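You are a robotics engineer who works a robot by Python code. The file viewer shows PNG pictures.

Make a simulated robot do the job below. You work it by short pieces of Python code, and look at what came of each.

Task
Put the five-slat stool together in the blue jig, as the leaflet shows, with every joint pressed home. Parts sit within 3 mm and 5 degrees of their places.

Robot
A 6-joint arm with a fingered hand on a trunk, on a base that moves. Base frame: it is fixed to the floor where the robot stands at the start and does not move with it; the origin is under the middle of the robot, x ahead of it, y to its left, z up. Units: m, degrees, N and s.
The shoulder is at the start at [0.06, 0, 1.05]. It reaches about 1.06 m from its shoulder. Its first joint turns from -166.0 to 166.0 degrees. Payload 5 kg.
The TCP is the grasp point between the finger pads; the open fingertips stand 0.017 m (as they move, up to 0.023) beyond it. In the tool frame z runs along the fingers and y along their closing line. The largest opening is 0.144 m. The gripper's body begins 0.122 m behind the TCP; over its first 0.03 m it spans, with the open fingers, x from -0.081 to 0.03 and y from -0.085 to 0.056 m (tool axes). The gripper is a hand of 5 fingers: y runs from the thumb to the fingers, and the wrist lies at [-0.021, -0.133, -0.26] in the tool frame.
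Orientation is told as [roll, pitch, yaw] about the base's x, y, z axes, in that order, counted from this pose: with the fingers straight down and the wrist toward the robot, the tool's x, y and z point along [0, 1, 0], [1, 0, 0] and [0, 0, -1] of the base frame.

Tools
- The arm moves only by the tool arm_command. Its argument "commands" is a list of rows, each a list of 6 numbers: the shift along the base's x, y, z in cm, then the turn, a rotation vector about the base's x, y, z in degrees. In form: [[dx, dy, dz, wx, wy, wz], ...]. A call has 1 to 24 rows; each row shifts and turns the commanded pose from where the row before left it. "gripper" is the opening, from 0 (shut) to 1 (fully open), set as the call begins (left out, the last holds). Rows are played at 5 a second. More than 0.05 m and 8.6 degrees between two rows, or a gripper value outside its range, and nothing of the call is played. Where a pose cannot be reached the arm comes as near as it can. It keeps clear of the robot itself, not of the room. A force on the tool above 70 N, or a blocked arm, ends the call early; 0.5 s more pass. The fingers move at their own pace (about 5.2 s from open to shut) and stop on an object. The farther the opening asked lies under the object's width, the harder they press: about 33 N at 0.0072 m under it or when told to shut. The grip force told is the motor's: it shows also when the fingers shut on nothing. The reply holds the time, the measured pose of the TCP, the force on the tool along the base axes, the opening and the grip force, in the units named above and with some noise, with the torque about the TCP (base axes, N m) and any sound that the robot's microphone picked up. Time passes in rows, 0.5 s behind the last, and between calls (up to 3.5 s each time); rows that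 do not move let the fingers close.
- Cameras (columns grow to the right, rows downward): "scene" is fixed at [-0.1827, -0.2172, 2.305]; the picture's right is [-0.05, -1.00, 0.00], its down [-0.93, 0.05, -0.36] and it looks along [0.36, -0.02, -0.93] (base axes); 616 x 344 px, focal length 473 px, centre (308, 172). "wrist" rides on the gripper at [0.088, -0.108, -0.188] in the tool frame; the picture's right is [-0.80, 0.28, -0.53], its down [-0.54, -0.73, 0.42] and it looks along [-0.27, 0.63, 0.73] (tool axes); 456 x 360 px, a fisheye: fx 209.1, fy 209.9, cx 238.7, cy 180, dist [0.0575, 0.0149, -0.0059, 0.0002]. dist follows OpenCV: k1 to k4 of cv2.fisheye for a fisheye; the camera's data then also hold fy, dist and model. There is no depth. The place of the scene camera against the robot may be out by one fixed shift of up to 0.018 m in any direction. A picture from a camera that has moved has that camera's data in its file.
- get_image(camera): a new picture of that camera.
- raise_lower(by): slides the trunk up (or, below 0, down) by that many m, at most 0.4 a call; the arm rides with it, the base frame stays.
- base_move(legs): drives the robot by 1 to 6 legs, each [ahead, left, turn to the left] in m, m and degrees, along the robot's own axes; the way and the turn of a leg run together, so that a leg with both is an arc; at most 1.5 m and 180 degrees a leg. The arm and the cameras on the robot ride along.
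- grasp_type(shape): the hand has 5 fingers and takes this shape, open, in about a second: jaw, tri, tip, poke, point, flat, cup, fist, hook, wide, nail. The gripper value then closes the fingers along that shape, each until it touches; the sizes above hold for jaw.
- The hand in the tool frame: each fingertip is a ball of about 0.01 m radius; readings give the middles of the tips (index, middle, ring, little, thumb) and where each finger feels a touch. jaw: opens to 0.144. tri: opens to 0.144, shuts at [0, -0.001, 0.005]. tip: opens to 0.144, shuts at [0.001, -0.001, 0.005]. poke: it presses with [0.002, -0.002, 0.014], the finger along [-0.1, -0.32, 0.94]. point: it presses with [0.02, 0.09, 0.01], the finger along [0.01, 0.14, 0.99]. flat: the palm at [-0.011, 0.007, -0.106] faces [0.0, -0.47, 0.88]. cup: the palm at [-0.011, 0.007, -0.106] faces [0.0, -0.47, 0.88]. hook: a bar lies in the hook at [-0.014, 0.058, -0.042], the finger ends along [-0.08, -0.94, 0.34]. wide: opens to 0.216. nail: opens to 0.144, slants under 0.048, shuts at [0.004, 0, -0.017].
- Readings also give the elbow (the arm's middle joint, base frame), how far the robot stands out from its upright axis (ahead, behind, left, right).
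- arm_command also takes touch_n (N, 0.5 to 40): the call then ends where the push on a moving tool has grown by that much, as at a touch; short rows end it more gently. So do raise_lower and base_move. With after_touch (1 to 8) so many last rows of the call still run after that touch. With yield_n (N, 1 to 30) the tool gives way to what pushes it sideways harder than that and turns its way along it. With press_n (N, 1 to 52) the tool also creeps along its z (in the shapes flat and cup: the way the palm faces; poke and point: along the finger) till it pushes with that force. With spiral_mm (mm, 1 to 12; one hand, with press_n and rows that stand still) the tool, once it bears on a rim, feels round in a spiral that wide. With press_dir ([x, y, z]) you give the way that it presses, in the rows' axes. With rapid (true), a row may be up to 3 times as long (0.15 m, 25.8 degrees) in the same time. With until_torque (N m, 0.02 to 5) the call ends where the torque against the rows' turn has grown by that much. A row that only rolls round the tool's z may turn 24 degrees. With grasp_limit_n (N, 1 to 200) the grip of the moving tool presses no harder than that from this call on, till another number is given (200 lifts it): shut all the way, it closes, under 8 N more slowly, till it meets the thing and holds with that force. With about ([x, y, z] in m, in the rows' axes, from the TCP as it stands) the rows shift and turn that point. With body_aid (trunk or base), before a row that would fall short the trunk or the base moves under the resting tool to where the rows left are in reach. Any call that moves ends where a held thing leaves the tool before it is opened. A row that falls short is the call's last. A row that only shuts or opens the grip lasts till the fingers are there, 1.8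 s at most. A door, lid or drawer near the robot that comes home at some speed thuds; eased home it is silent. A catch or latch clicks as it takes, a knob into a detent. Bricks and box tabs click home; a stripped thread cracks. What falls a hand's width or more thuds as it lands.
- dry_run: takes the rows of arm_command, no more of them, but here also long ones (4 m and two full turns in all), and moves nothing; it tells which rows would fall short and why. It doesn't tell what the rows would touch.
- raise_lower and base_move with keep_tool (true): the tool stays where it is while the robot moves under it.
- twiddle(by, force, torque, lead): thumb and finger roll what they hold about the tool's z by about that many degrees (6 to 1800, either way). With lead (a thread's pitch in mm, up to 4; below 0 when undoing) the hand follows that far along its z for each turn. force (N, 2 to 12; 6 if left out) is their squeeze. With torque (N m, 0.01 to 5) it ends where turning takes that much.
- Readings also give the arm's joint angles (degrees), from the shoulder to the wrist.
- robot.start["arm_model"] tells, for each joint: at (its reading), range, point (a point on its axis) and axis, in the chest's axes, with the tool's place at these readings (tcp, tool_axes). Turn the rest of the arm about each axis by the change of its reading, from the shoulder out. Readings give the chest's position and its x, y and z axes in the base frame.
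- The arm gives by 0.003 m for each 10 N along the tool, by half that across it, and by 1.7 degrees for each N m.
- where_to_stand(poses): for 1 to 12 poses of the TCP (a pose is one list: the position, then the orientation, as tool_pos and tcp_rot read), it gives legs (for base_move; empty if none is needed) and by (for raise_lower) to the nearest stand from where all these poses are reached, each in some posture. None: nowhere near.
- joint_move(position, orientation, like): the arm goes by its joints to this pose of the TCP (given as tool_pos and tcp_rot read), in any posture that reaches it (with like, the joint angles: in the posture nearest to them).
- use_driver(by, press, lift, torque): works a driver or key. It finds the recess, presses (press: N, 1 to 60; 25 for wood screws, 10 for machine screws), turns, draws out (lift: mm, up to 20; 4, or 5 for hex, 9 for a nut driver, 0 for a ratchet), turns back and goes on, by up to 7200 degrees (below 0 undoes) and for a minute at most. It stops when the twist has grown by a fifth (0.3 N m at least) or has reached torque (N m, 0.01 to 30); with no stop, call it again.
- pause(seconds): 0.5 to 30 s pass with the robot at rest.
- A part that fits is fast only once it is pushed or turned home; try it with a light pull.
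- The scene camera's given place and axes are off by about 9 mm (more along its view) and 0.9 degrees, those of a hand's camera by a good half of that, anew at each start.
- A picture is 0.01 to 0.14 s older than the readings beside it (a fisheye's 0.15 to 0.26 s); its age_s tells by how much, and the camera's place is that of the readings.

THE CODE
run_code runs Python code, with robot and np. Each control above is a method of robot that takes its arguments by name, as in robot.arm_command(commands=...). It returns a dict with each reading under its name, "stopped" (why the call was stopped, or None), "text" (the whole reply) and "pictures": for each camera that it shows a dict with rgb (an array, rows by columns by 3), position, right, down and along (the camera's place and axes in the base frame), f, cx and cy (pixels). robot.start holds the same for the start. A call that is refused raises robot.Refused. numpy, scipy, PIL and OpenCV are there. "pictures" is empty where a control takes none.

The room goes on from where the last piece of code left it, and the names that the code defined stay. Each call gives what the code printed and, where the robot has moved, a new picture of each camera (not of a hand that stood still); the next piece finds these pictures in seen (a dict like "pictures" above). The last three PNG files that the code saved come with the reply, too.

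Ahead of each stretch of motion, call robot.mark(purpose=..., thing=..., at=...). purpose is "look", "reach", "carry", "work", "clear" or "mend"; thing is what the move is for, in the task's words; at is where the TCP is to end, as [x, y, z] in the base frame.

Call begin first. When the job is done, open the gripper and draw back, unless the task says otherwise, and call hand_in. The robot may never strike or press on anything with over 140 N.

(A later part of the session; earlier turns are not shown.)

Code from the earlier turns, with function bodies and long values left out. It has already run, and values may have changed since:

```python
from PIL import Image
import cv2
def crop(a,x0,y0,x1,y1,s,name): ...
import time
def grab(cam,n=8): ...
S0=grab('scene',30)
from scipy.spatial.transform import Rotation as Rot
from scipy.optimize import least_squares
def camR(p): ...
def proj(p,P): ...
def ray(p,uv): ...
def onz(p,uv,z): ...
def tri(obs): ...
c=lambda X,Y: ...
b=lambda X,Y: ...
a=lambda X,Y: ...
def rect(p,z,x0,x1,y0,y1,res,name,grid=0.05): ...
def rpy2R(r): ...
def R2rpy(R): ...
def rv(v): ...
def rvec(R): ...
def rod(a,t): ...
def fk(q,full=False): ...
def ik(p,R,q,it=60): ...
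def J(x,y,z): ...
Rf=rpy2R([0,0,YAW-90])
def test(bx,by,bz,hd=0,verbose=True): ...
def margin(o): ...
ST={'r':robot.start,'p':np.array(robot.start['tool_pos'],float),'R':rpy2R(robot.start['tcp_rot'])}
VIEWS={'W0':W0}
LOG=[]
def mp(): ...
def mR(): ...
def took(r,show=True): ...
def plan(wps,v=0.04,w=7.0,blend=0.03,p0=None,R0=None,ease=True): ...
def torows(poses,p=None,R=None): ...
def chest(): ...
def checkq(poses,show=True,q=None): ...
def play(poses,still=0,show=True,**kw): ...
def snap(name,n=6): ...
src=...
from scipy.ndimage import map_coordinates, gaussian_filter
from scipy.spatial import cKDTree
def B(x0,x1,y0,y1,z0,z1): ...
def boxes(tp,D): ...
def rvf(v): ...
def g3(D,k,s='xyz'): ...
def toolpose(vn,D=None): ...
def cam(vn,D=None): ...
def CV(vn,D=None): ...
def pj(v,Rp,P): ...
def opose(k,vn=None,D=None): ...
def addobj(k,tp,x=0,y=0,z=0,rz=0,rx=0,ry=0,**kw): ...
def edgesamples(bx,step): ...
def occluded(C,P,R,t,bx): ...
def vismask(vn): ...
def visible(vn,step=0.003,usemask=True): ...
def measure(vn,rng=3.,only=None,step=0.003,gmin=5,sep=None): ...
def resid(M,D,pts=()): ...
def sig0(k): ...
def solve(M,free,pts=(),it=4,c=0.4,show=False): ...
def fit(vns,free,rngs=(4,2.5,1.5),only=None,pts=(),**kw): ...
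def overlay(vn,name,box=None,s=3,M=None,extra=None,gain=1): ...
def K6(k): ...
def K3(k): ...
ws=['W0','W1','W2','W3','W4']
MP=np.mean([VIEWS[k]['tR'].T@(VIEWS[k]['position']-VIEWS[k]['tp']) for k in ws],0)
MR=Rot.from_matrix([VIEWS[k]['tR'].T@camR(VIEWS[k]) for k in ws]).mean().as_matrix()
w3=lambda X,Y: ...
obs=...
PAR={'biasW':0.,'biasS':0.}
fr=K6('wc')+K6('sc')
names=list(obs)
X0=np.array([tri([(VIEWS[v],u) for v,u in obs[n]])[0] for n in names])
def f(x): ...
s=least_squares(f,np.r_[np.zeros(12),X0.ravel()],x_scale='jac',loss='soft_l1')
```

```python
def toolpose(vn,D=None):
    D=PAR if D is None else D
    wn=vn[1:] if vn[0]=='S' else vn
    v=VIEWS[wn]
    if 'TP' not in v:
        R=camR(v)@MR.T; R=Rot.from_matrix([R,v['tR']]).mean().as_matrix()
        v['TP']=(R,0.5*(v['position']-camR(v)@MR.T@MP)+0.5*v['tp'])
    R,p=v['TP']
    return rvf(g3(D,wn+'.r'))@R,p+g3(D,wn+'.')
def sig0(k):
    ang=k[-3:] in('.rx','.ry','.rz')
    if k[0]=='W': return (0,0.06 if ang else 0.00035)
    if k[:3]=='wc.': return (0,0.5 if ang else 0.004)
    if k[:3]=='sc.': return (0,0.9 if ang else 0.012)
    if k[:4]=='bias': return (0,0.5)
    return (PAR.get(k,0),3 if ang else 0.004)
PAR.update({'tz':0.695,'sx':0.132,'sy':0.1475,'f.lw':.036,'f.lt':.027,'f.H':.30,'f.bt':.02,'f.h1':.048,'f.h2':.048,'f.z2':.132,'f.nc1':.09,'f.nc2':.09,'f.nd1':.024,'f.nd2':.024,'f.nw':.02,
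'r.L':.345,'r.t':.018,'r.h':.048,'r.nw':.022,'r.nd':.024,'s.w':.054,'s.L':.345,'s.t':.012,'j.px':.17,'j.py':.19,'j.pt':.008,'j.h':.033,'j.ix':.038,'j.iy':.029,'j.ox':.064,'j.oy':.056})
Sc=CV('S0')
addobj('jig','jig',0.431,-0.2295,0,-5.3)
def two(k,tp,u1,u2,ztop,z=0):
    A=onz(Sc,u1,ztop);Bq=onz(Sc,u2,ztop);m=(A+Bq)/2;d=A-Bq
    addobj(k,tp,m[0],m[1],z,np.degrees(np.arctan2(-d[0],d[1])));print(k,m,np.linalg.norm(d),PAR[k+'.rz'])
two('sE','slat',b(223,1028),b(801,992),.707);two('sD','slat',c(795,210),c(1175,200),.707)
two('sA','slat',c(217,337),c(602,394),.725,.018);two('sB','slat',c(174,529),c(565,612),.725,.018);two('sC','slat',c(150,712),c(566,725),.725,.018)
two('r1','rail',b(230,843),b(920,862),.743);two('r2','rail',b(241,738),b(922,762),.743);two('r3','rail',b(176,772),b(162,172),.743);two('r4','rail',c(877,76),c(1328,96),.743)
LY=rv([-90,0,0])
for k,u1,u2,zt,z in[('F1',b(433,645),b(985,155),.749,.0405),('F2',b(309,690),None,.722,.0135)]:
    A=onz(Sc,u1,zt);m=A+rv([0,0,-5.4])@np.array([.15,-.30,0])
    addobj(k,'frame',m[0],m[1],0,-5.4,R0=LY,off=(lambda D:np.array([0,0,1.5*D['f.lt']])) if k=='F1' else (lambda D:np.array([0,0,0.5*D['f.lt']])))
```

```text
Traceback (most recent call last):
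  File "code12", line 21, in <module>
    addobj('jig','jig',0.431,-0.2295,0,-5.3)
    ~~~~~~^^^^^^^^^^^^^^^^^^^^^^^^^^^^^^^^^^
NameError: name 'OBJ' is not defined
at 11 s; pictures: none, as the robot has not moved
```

```python
OBJ={}
addobj('jig','jig',0.431,-0.2295,0,-5.3)
def two(k,tp,u1,u2,ztop,z=0):
    A=onz(Sc,u1,ztop);Bq=onz(Sc,u2,ztop);m=(A+Bq)/2;d=A-Bq
    addobj(k,tp,m[0],m[1],z,np.degrees(np.arctan2(-d[0],d[1])));print(k,m,np.linalg.norm(d),PAR[k+'.rz'])
two('sE','slat',b(223,1028),b(801,992),.707);two('sD','slat',c(795,210),c(1175,200),.707)
two('sA','slat',c(217,337),c(602,394),.725,.018);two('sB','slat',c(174,529),c(565,612),.725,.018);two('sC','slat',c(150,712),c(566,725),.725,.018)
two('r1','rail',b(230,843),b(920,862),.743);two('r2','rail',b(241,738),b(922,762),.743);two('r3','rail',b(162,172),b(176,772),.743);two('r4','rail',c(877,76),c(1328,96),.743)
LY=rv([-90,0,0])
for k,u1,u2,zt,z in[('F1',b(433,645),b(985,155),.749,.0405),('F2',b(309,690),None,.722,.0135)]:
    A=onz(Sc,u1,zt);m=A+rv([0,0,-5.4])@np.array([.15,-.30,0])
    addobj(k,'frame',m[0],m[1],0,-5.4,R0=LY,off=(lambda D:np.array([0,0,1.5*D['f.lt']])) if k=='F1' else (lambda D:np.array([0,0,0.5*D['f.lt']])))
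CUR=list(OBJ)
for v in VIEWS.values(): v['objs']=list(CUR)
overlay('S0','a.png',(120,65,500,230),4);overlay('W1','b.png',(0,40,320,300),4);overlay('W4','c.png',(20,120,340,360),4)
```

```text
sE [ 0.2642 -0.6141  0.707 ] 0.2924641591197244 0.6940690912604417
sD [ 0.6971 -0.2604  0.707 ] 0.2926829387581052 -1.4410632378897994
sA [0.5757 0.174  0.725 ] 0.2948158318782417 -12.218566932775099
sB [0.4145 0.1966 0.725 ] 0.29470714265720327 -15.49660172873293
sC [0.3036 0.1988 0.725 ] 0.29349470478775047 -4.857979059513908
r1 [ 0.3339 -0.6472  0.743 ] 0.34421185275737587 -4.714257268812167
r2 [ 0.3885 -0.6579  0.743 ] 0.34361939525688706 -5.231445137036367
r3 [ 0.5619 -0.4646  0.743 ] 0.3496646900152157 -94.09013680571715
r4 [ 0.7757 -0.3546  0.743 ] 0.34651955526573613 -6.131157783469222
at 11 s; pictures: a.png, b.png, c.png
```

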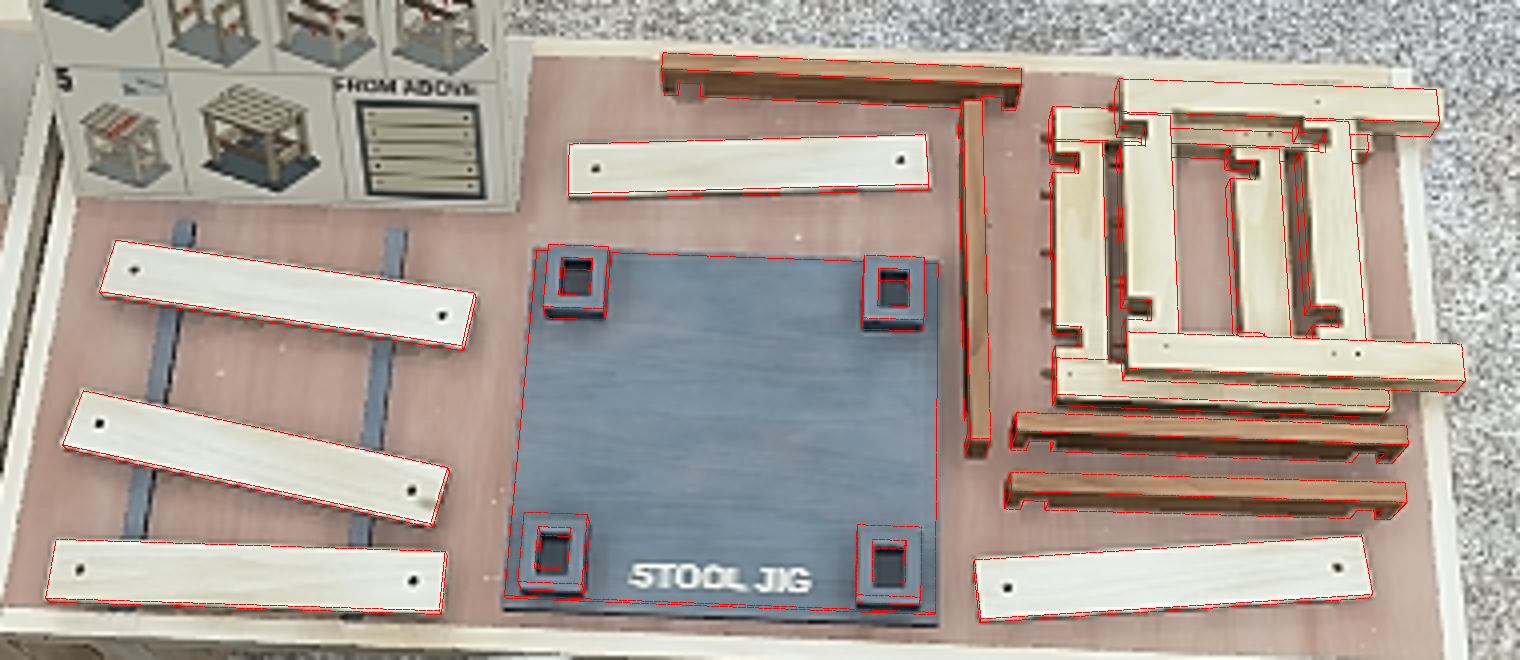

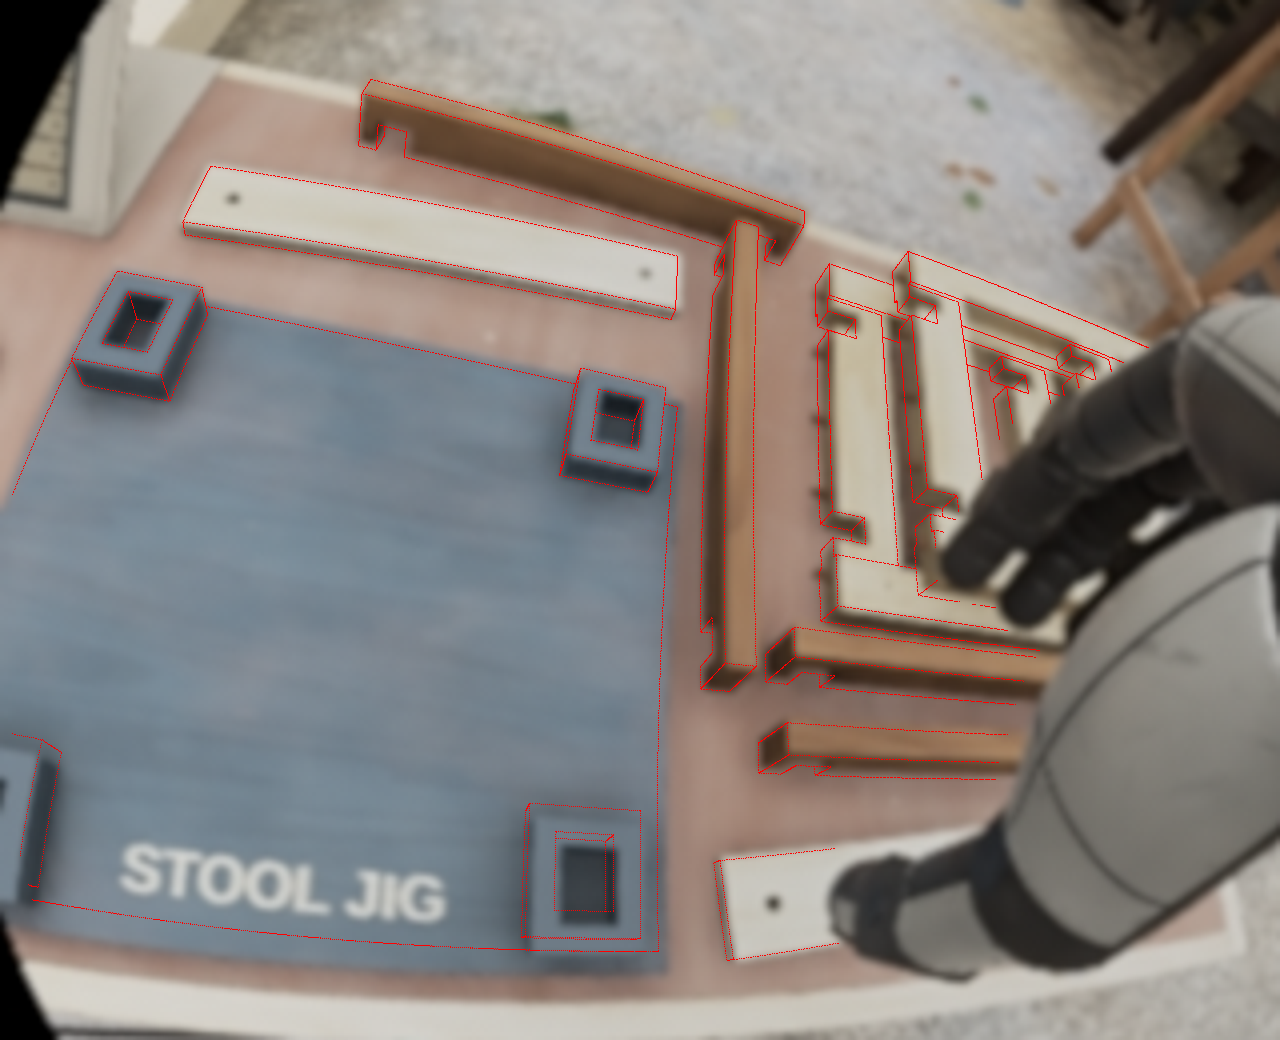

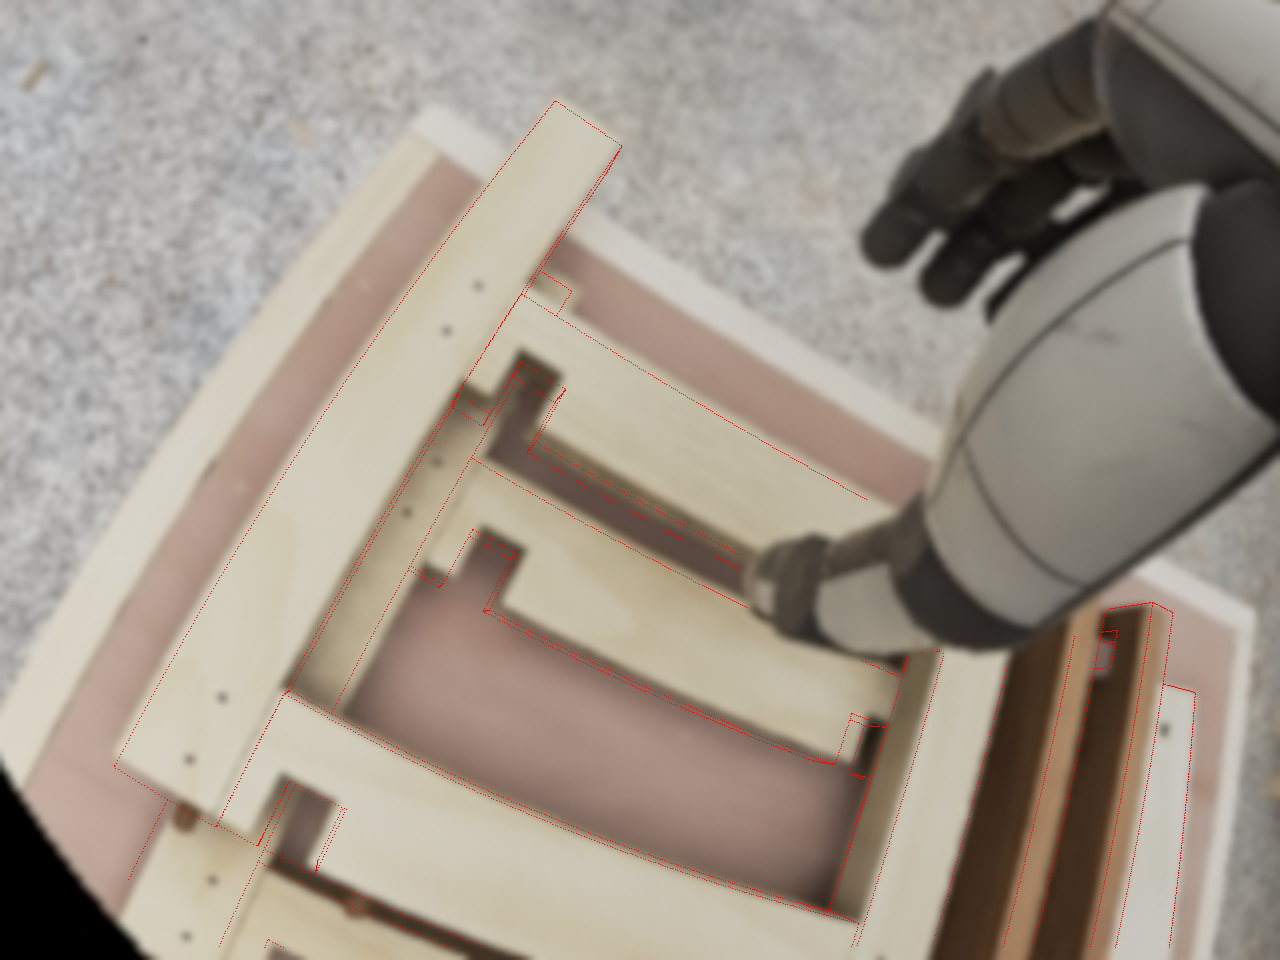

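```python
_boxes0=boxes
def boxes(tp,D):
    if tp=='frame':
        D=dict((k,D[k]) for k in FK_);D['f.bt']=D['f.lt']
    o=_boxes0(tp,D)
    if tp=='jig': o[0,0,0]=-D['j.pn']
    return o
FK_=[k for k in PAR if k[:2]=='f.']+['sx']
PAR['j.pn']=0.178;PAR['r.nw']=0.028;PAR['sx']=0.134;PAR['jig.x']-=0.002;PAR['F2.x']-=0.003;PAR['F2.y']-=0.004
DIMS=[k for k in PAR if k[:2] in('f.','r.','s.','j.') and k!='f.bt']+['sx','sy','tz']
CAL=K6('wc')+K6('sc')+['biasW','biasS']
vs=['S0','W0','W1','W2','W3','W4']
VIEWS['W0']['objs']=[k for k in CUR if k not in('sB','sC')]
free=DIMS+CAL+sum([K3(k) for k in CUR],[])+['sA.z','sB.z','sC.z']+sum([K6(v) for v in vs[1:]],[])
t=time.time();M=fit(vs,free,(4,3,2,1.5));print(time.time()-t)
overlay('S0','a.png',(120,65,500,230),4,M);overlay('W1','b.png',(0,40,320,300),4,M);overlay('W4','c.png',(20,120,340,360),4,M)
```

```text
n 9436 med|r| 0.115
f.lw 35.4±0.2; f.lt 25.4±0.2; f.H 300.2±0.5; f.h1 45.8±0.3; f.h2 45.6±0.2; f.z2 130.6±0.4; f.nc1 91.9±0.2; f.nc2 92.0±0.3; f.nd1 22.9±0.3; f.nd2 23.0±0.5; f.nw 20.4±0.3; r.L 344.5±0.7; r.t 18.3±0.2; r.h 45.1±0.4; r.nw 27.6±1.1; r.nd 22.8±0.7; s.w 55.8±0.5; s.L 344.3±0.9; s.t 12.2±0.5; j.px 175.6±0.5; j.py 190.6±0.3; j.pt 10.5±0.6; j.h 36.6±0.6; j.ix 38.3±0.6; j.iy 28.0±0.6; j.ox 64.4±0.4; j.oy 54.4±0.4; j.pn 175.9±0.5; sx 132.6±0.2; sy 145.3±0.2; tz 699.5±2.8; wc.x -2.6±0.8; wc.y -7.7±0.7; wc.z 0.4±2.8; wc.rx 0.48±0.05; wc.ry -0.07±0.05; wc.rz -0.23±0.07; sc.x -11.6±3.1; sc.y -5.8±3.8; sc.z -5.9±3.7; sc.rx -0.12±0.11; sc.ry -0.05±0.12; sc.rz -0.16±0.06; biasW 0.77±0.08; biasS 0.14±0.08; jig.x 422.7±0.8; jig.y -232.6±0.8; jig.rz -5.12±0.08; sE.x 263.7±0.5; sE.y -614.4±0.8; sE.rz 0.76±0.13; sD.x 690.3±0.8; sD.y -263.9±0.9; sD.rz -0.99±0.12; sA.x 571.3±1.4; sA.y 166.5±1.6; sA.rz -11.96±0.23; sB.x 410.7±1.8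; sB.y 189.2±1.9; sB.rz -15.49±0.22; sC.x 300.6±1.6; sC.y 190.6±1.9; sC.rz -4.84±0.22; r1.x 335.0±0.5; r1.y -647.6±0.6; r1.rz -4.58±0.12; r2.x 389.5±0.5; r2.y -658.3±0.8; r2.rz -4.99±0.12; r3.x 558.5±0.8; r3.y -465.7±0.6; r3.rz -94.00±0.11; r4.x 772.1±0.8; r4.y -356.3±0.9; r4.rz -5.61±0.12; F1.x 568.6±0.6; F1.y -905.6±0.7; F1.rz -5.67±0.08; F2.x 552.6±0.6; F2.y -843.2±0.6; F2.rz -5.67±0.08; sA.z 12.1±1.2; sB.z 13.5±3.5; sC.z 13.9±3.6; W0.x 0.3±0.3; W0.y -0.0±0.3; W0.z 0.4±0.3; W0.rx 0.02±0.05; W0.ry -0.13±0.05; W0.rz -0.03±0.05; W1.x -0.4±0.3; W1.y 0.1±0.3; W1.z -0.4±0.3; W1.rx 0.08±0.05; W1.ry 0.16±0.05; W1.rz -0.02±0.04; W2.x 0.3±0.3; W2.y 0.4±0.3; W2.z -0.3±0.3; W2.rx 0.05±0.05; W2.ry -0.05±0.05; W2.rz 0.12±0.04; W3.x -0.3±0.3; W3.y -0.3±0.3; W3.z -0.6±0.3; W3.rx -0.08±0.05; W3.ry 0.01±0.05; W3.rz -0.05±0.05; W4.x 0.2±0.3; W4.y -0.1±0.3; W4.z 0.9±0.3; W4.rx -0.01±0.05; W4.ry 0.05±0.05; W4.rz -0.01±0.04
9.713905811309814
at 11 s; pictures: a.png, b.png, c.png
```

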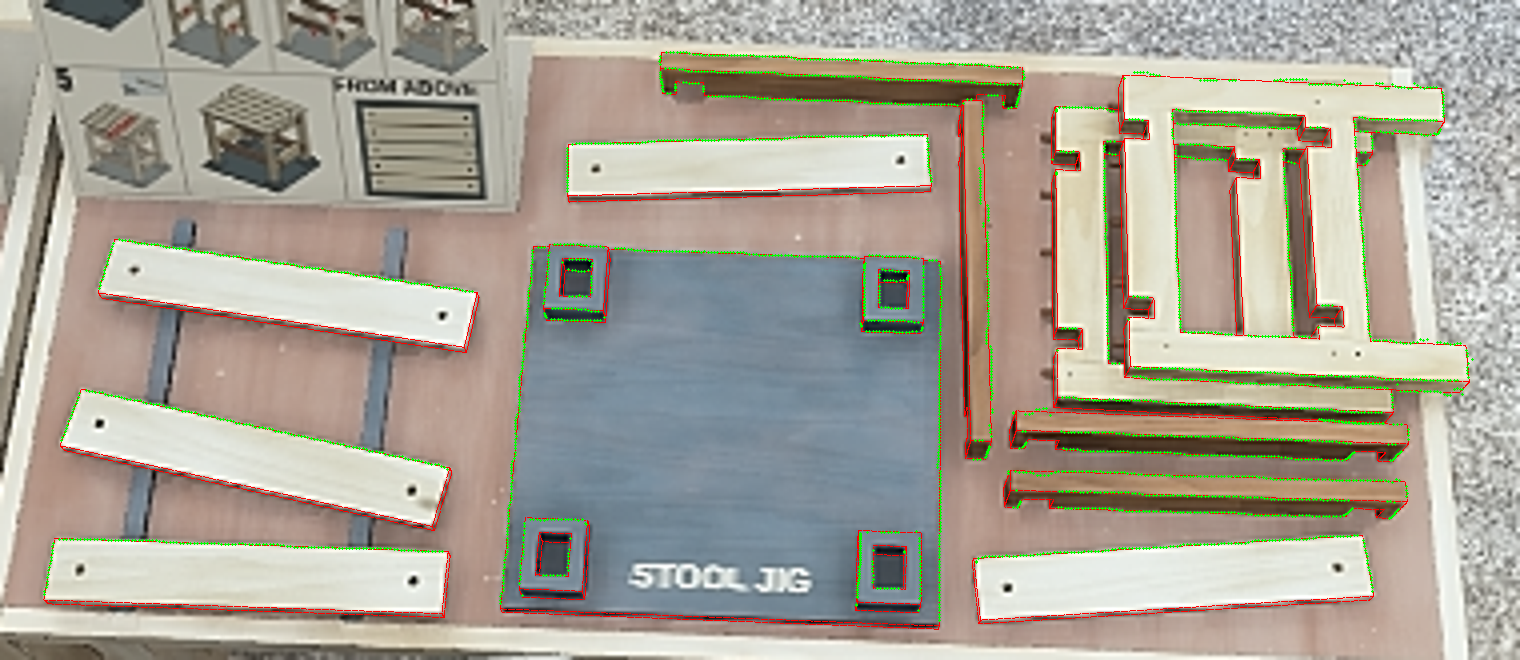

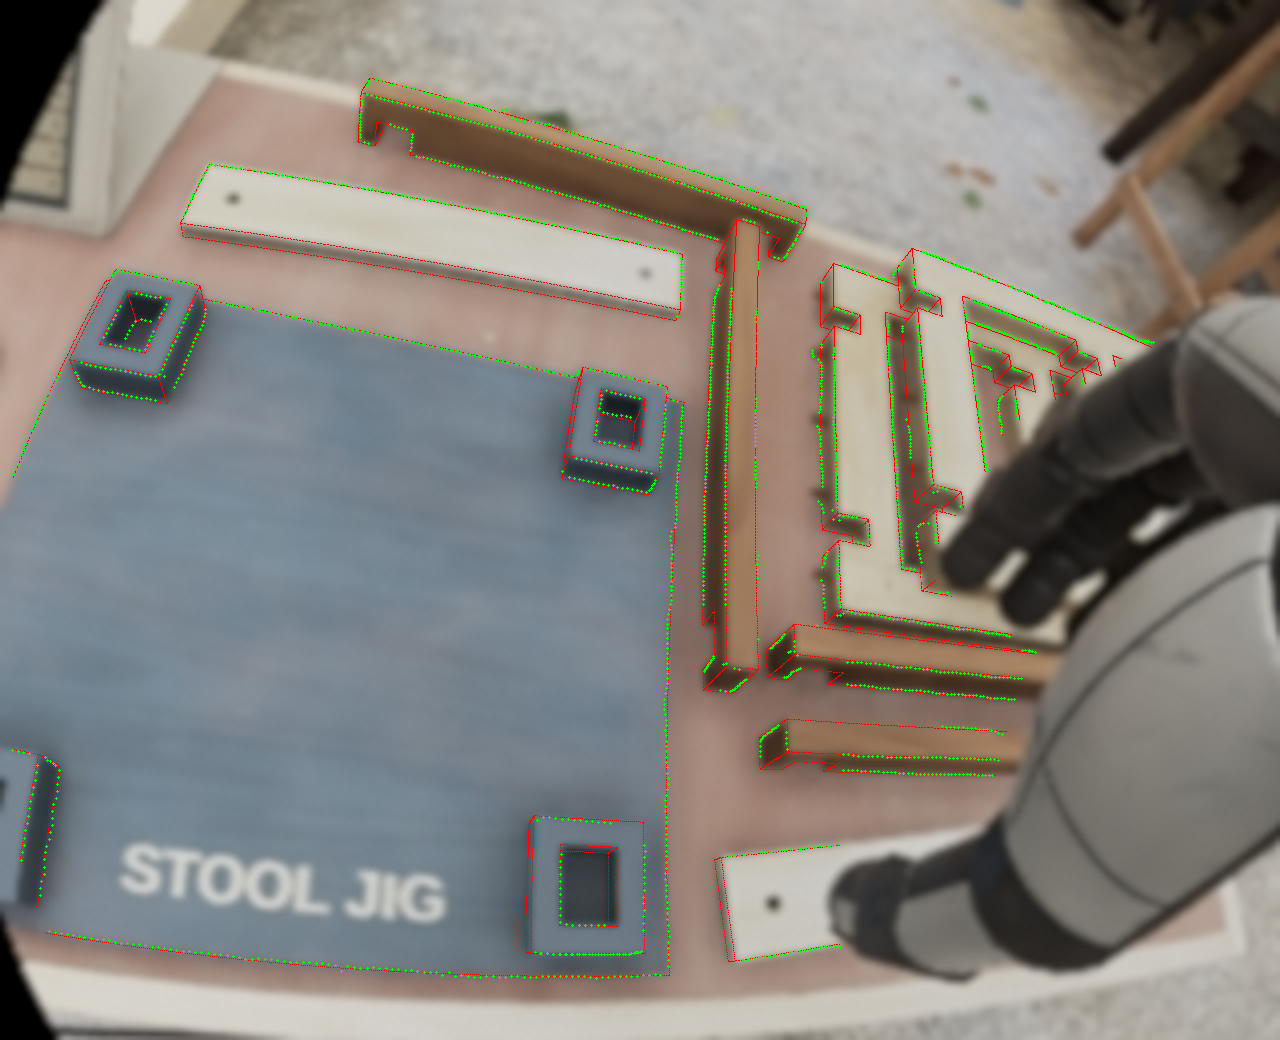

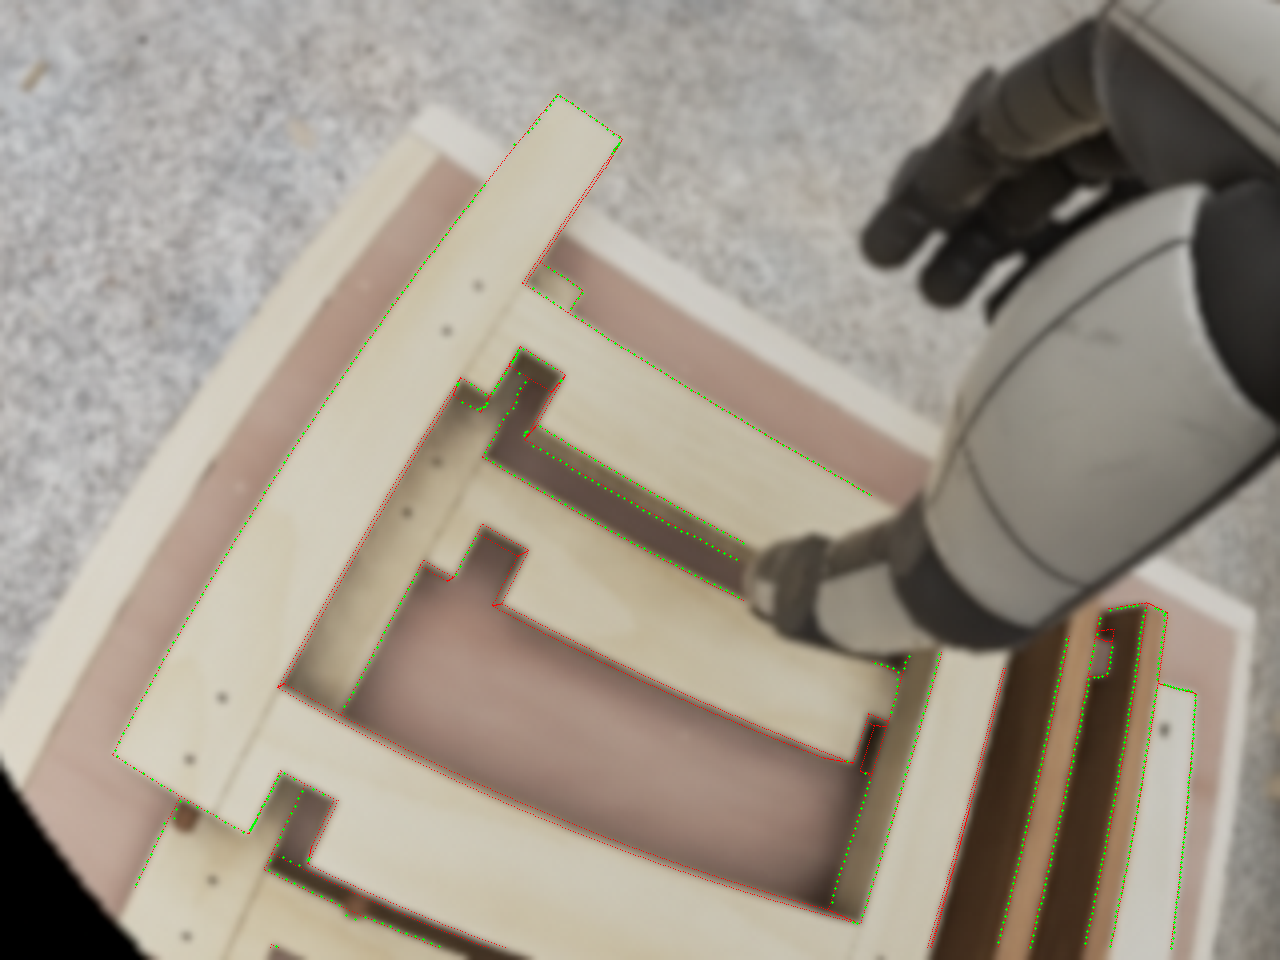

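```python
def tipcircles(vn):
    R,p=toolpose(vn);C=cam(vn)[1];o=[]
    for f in np.array(VIEWS[vn.lstrip('S')]['r']['fingertips']):
        P=R@f+p;d=P-C;d/=np.linalg.norm(d);e1=np.cross(d,[0.1,0,1]);e1/=np.linalg.norm(e1);e2=np.cross(d,e1)
        o+=[P+0.01*(np.cos(t)*e1+np.sin(t)*e2) for t in np.linspace(0,6.28,30)]+[P]
    return o
overlay('W4','a.png',(180,120,330,310),6,extra=tipcircles('W4'))
overlay('W0','b.png',(180,120,330,320),6,extra=tipcircles('W0'))
overlay('SW2','c.png',(290,0,390,90),10,extra=tipcircles('SW2'))
```

```text
at 11 s; pictures: a.png, b.png, c.png
```

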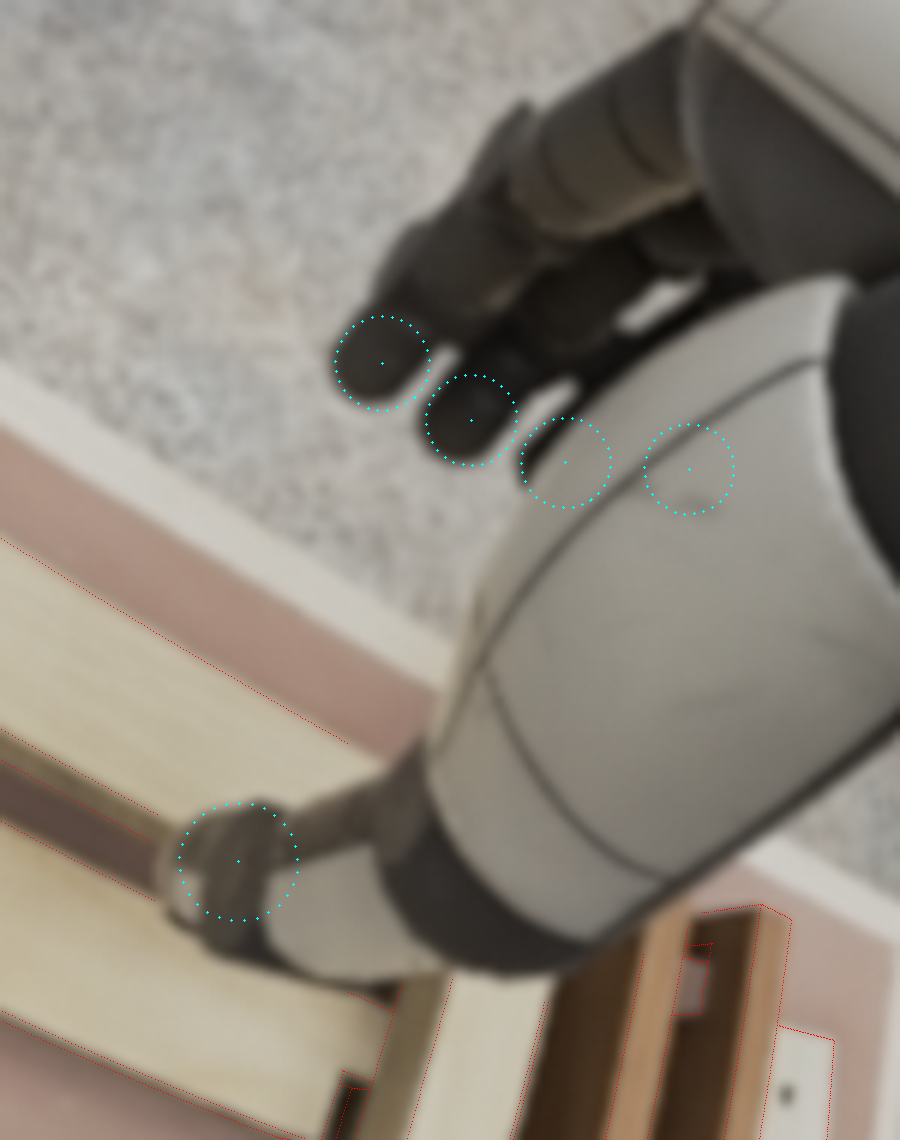

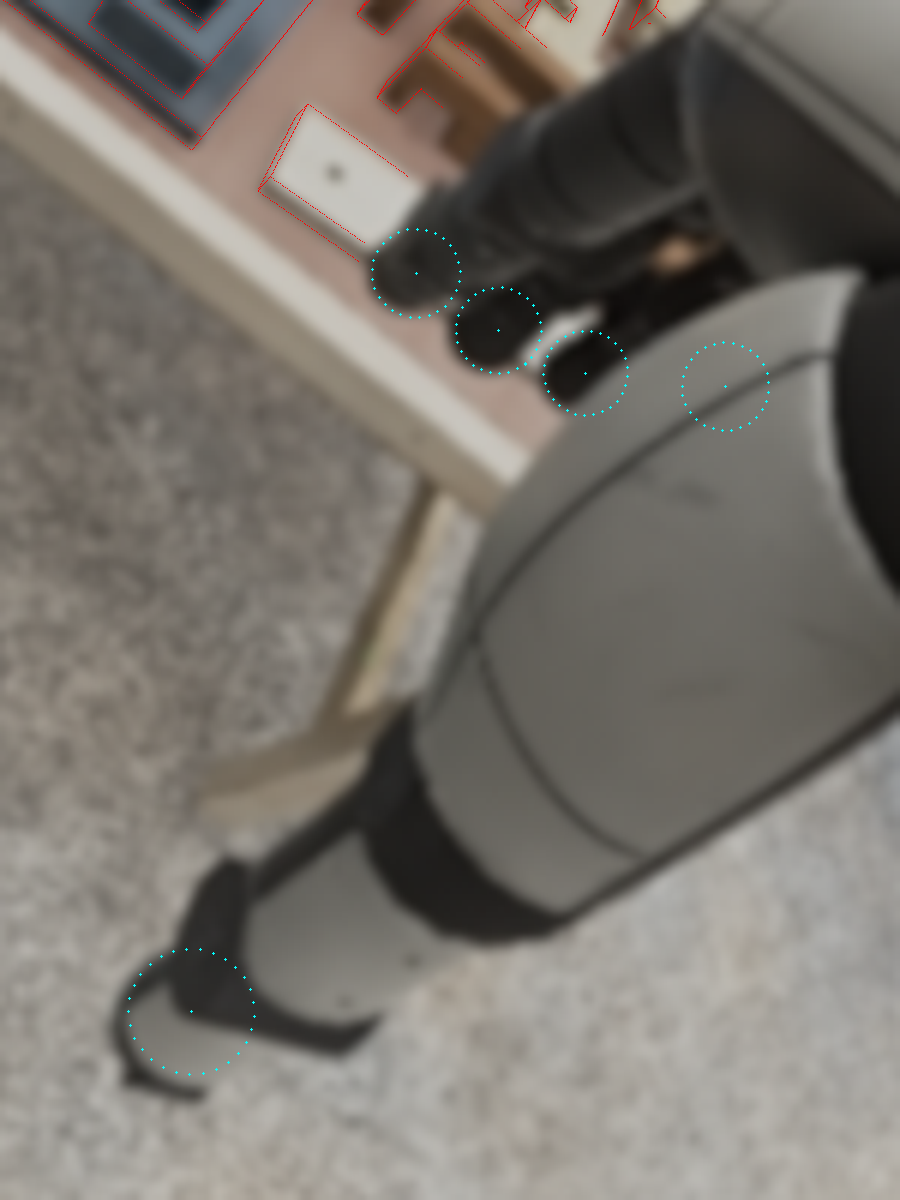

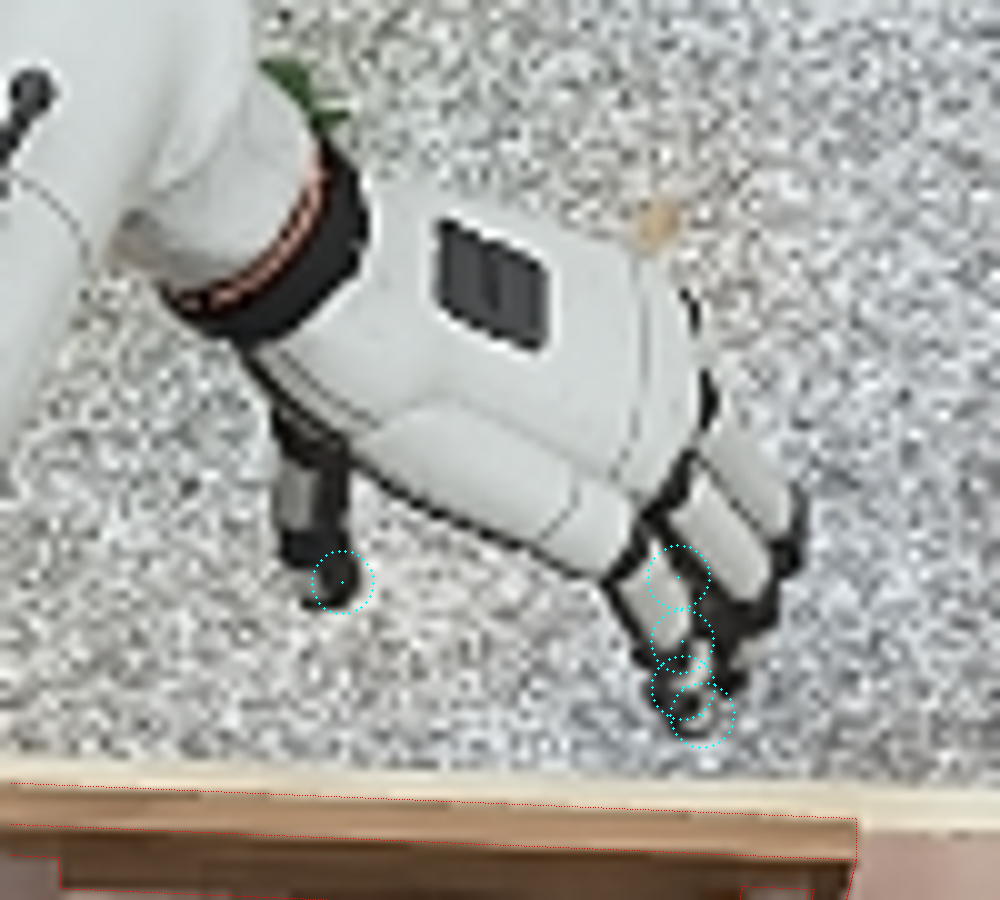

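```python
def short(r):
    skip=('shape','elbow','trunk travel','robot x','stands out','chest','joints allow')
    print(' | '.join(l for l in r['text'].split('\n') if not l.startswith(skip)))
def took(r,show=True):
    ST['r']=r; LOG.append({k:v for k,v in r.items() if k!='pictures'})
    if show: short(r)
    return r
_snap=snap
NV=[5]
def snap(name=None,n=6):
    if name is None: name='W%d'%NV[0];NV[0]+=1
    _snap(name,n);VIEWS[name]['objs']=list(CUR);VIEWS['S'+name]['objs']=list(CUR);print('view',name);return name
R,t=opose('F1');g=t+R@np.array([0.002,0,PAR['f.z2']-PAR['f.h2']/2])+[0,0,0.005]
Rg=rpy2R([0,0,PAR['F1.rz']-90]);print(g)
robot.mark(purpose='reach',thing='first side frame',at=g.tolist())
play(plan([(g+[0,0,0.035],Rg)],v=0.025),gripper=0.44)
vn=snap();print(ST['p'],R2rpy(ST['R']))
overlay(vn,'a.png',(20,60,340,360),4,extra=tipcircles(vn))
```

```text
[ 0.5812 -0.7986  0.7427]
clock: 13.2 | tool_pos: [0.5804, -0.7989, 0.7786] | tcp_rot: [-0.1, 0.2, -95.4] | contact_force: [-0.2, -0.5, -0.2] | torque: [-0.01, 0.05, 0.01] | opening: 0.0623 | finger_force: 0.1 | fingertips: [[0.0085, 0.0416, 0.0061], [-0.0159, 0.0424, 0.0063], [-0.0395, 0.0418, -0.0003], [-0.0601, 0.0461, -0.0173], [0.0004, -0.0416, 0.0059]] | joint angles: [21.5, 43.0, 0.0, 68.1, -61.0, 75.0, 69.6]
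view W5
[ 0.5812 -0.7986  0.7777] [  0.       0.     -95.6701]
at 13 s; pictures: scene, wrist, a.png
```

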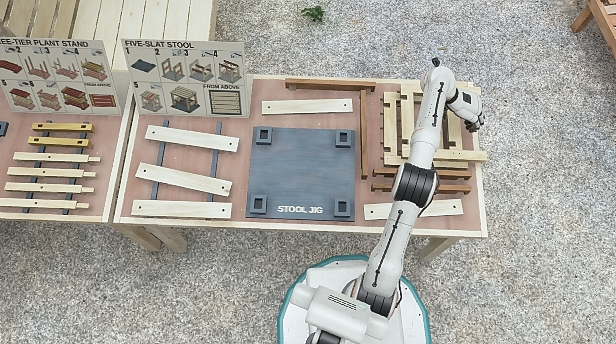

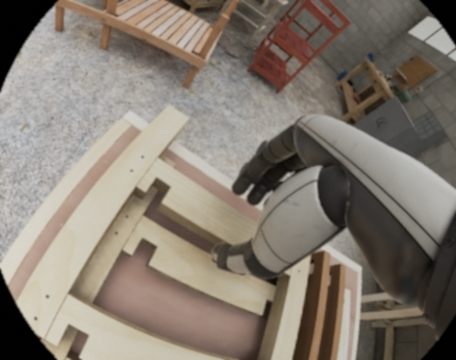

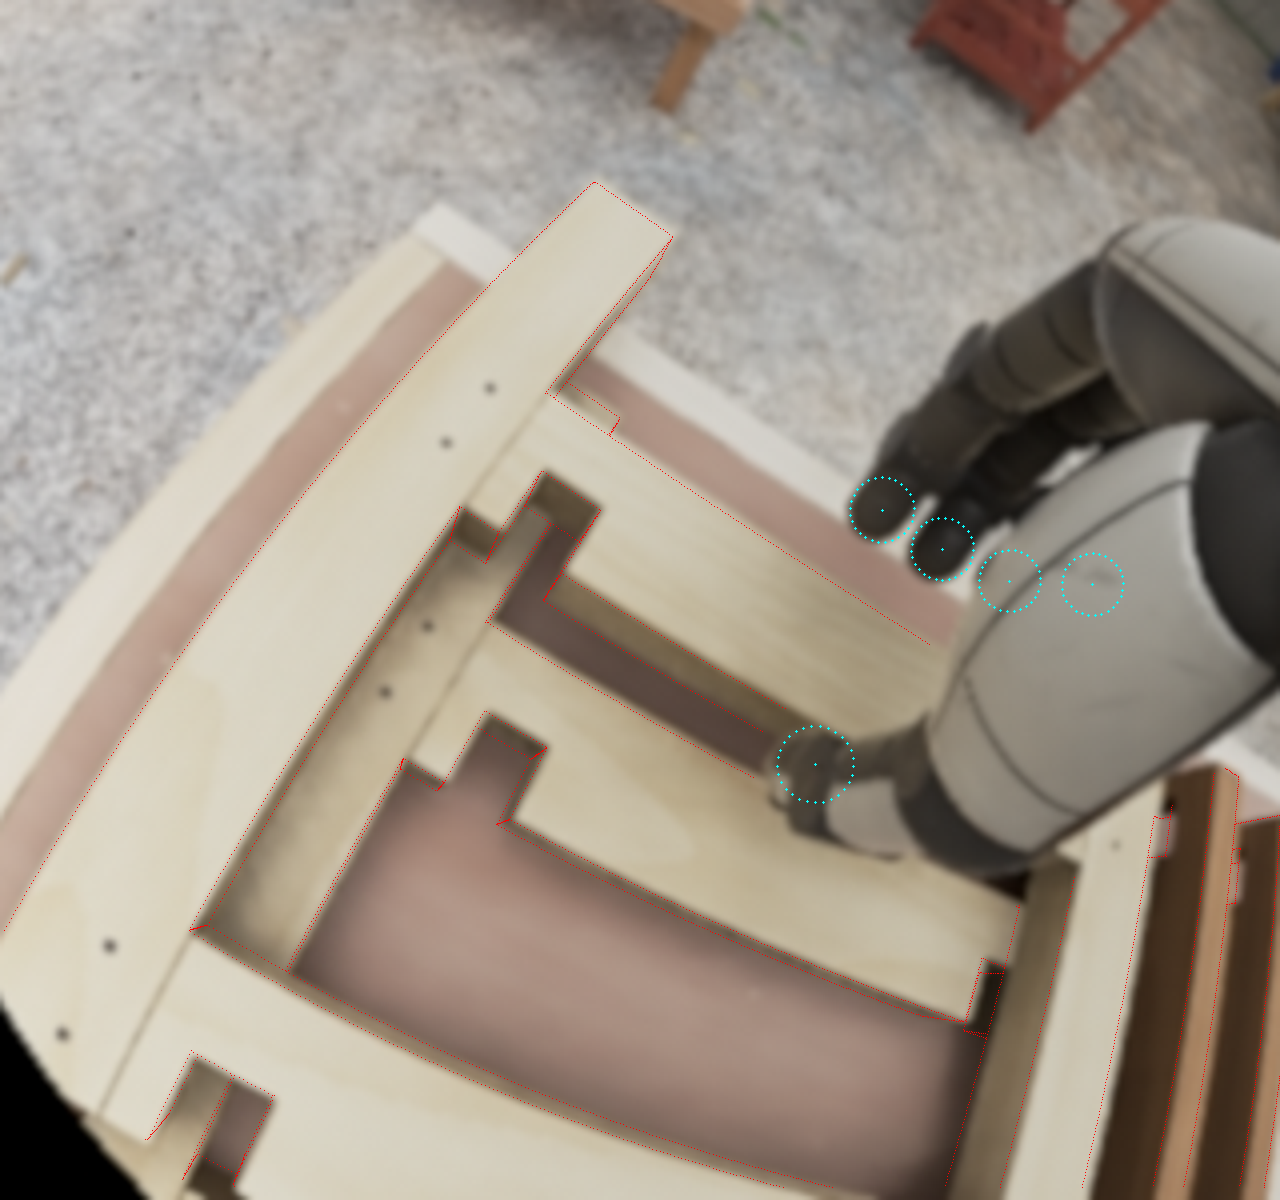

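```python
r=play(plan([(g,Rg)],v=0.012,ease=False),touch_n=6)
if not r['stopped']:
    r=play([],still=5,gripper=0.0)
vn=snap()
overlay(vn,'a.png',(20,60,340,360),4,extra=tipcircles(vn))
```

```text
clock: 15.1 | tool_pos: [0.5791, -0.7974, 0.7439] | tcp_rot: [-0.1, 0.2, -95.4] | contact_force: [0.1, 0.1, 0.7] | torque: [0.04, 0.02, -0.03] | opening: 0.0624 | finger_force: 0.1 | fingertips: [[0.0085, 0.0416, 0.0061], [-0.0159, 0.0424, 0.0063], [-0.0395, 0.0418, -0.0003], [-0.0601, 0.0461, -0.0173], [0.0004, -0.0416, 0.0059]] | joint angles: [21.5, 45.0, 0.0, 69.8, -61.1, 71.6, 73.6]
clock: 17.4 | tool_pos: [0.5813, -0.798, 0.7438] | tcp_rot: [-0.1, 0.2, -95.3] | contact_force: [-0.4, 1.0, 0.2] | mean force: [-0.16, 0.63, 0.62] | torque: [0.0, -0.02, 0.12] | opening: 0.0404 | finger_force: 33.1 | fingertips: [[0.0089, 0.0339, 0.0053], [-0.016, 0.0342, 0.0049], [-0.0389, 0.034, -0.0003], [-0.0603, 0.0322, -0.017], [0.0001, -0.027, 0.0038]] | touch: [[0.0098, 0.0269, 0.0051], [-0.017, 0.0255, 0.0053], [-0.0393, 0.0259, -0.0002], -, [0.0, -0.02, 0.0041]] | joint angles: [21.4, 44.9, 0.0, 70.0, -61.1, 71.4, 73.6]
view W6
at 17 s; pictures: scene, wrist, a.png
```

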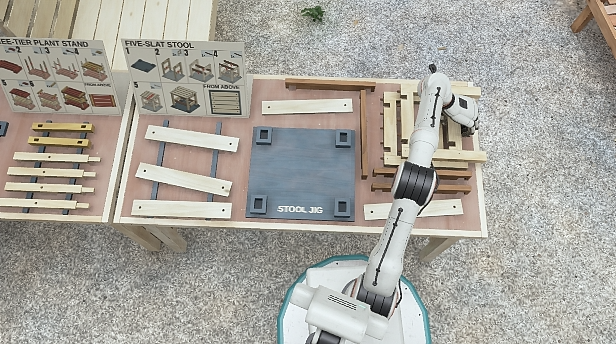

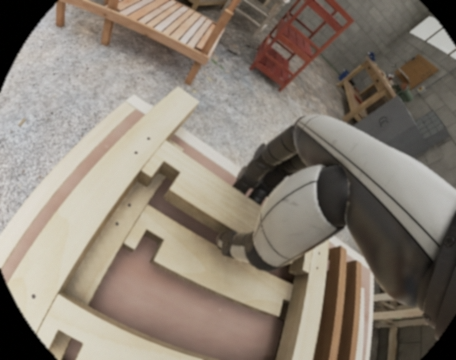

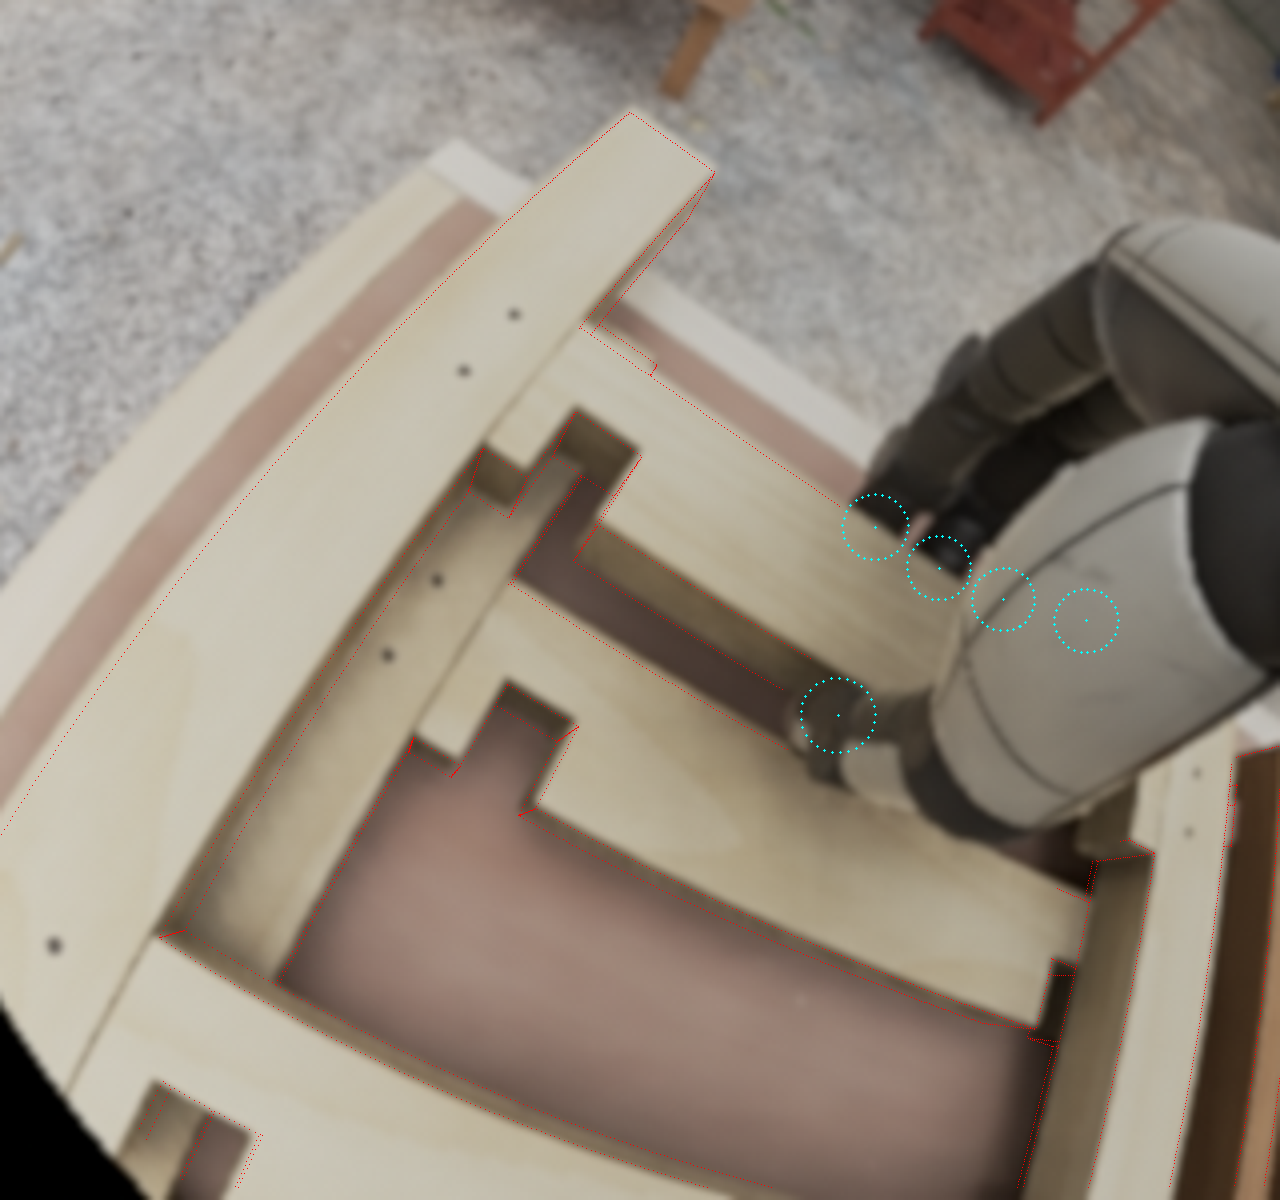

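```python
def Jp(x,y,z):
    R,t=opose('jig');return t+R@np.array([x,y,z])
robot.mark(purpose='carry',thing='first side frame',at=Jp(0,PAR['sy'],0.12).tolist())
play(plan([(g+[0,0,0.05],Rg)],v=0.014))
vn=snap()
def attach(k,kn,vn,piv=None):
    R,t=opose(k,vn);Rt,pt=toolpose(vn);piv=np.zeros(3) if piv is None else np.array(piv,float)
    addobj(kn,OBJ[k]['type'],*(Rt.T@(t+R@piv-pt)),R0=Rt.T@R,par='tool',piv=piv)
    CUR[CUR.index(k)]=kn
def setobjs(vn):
    VIEWS[vn]['objs']=list(CUR);VIEWS['S'+vn]['objs']=list(CUR)
attach('F1','F1h','W6',piv=[0,0,0.108]);setobjs(vn)
M=fit([vn],K6('F1h'),(8,5,3,1.5),only=['F1h'])
overlay(vn,'a.png',(20,60,340,360),4,M,extra=tipcircles(vn))
```

```text
clock: 19.2 | tool_pos: [0.5811, -0.799, 0.7931] | tcp_rot: [-0.2, 0.1, -95.5] | contact_force: [-0.1, -0.2, -5.7] | torque: [-0.32, 0.04, 0.02] | opening: 0.0383 | finger_force: 33.1 | fingertips: [[0.0091, 0.0342, 0.0045], [-0.0163, 0.0336, 0.0049], [-0.0392, 0.0325, -0.0003], [-0.0603, 0.0322, -0.017], [0.0011, -0.027, 0.0056]] | touch: [[0.0094, 0.0272, 0.0063], [-0.0145, 0.0262, 0.0043], [-0.0392, 0.0256, 0.0006], -, [0.001, -0.0204, 0.0036]] | joint angles: [21.5, 42.5, 0.0, 66.8, -61.2, 76.9, 67.7]
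view W7
n 442 med|r| 0.138
F1h.x -0.5±0.1; F1h.y 0.3±0.1; F1h.z 4.1±0.1; F1h.rx -1.92±0.10; F1h.ry 0.43±0.06; F1h.rz 1.92±0.04
at 19 s; pictures: scene, wrist, a.png
```

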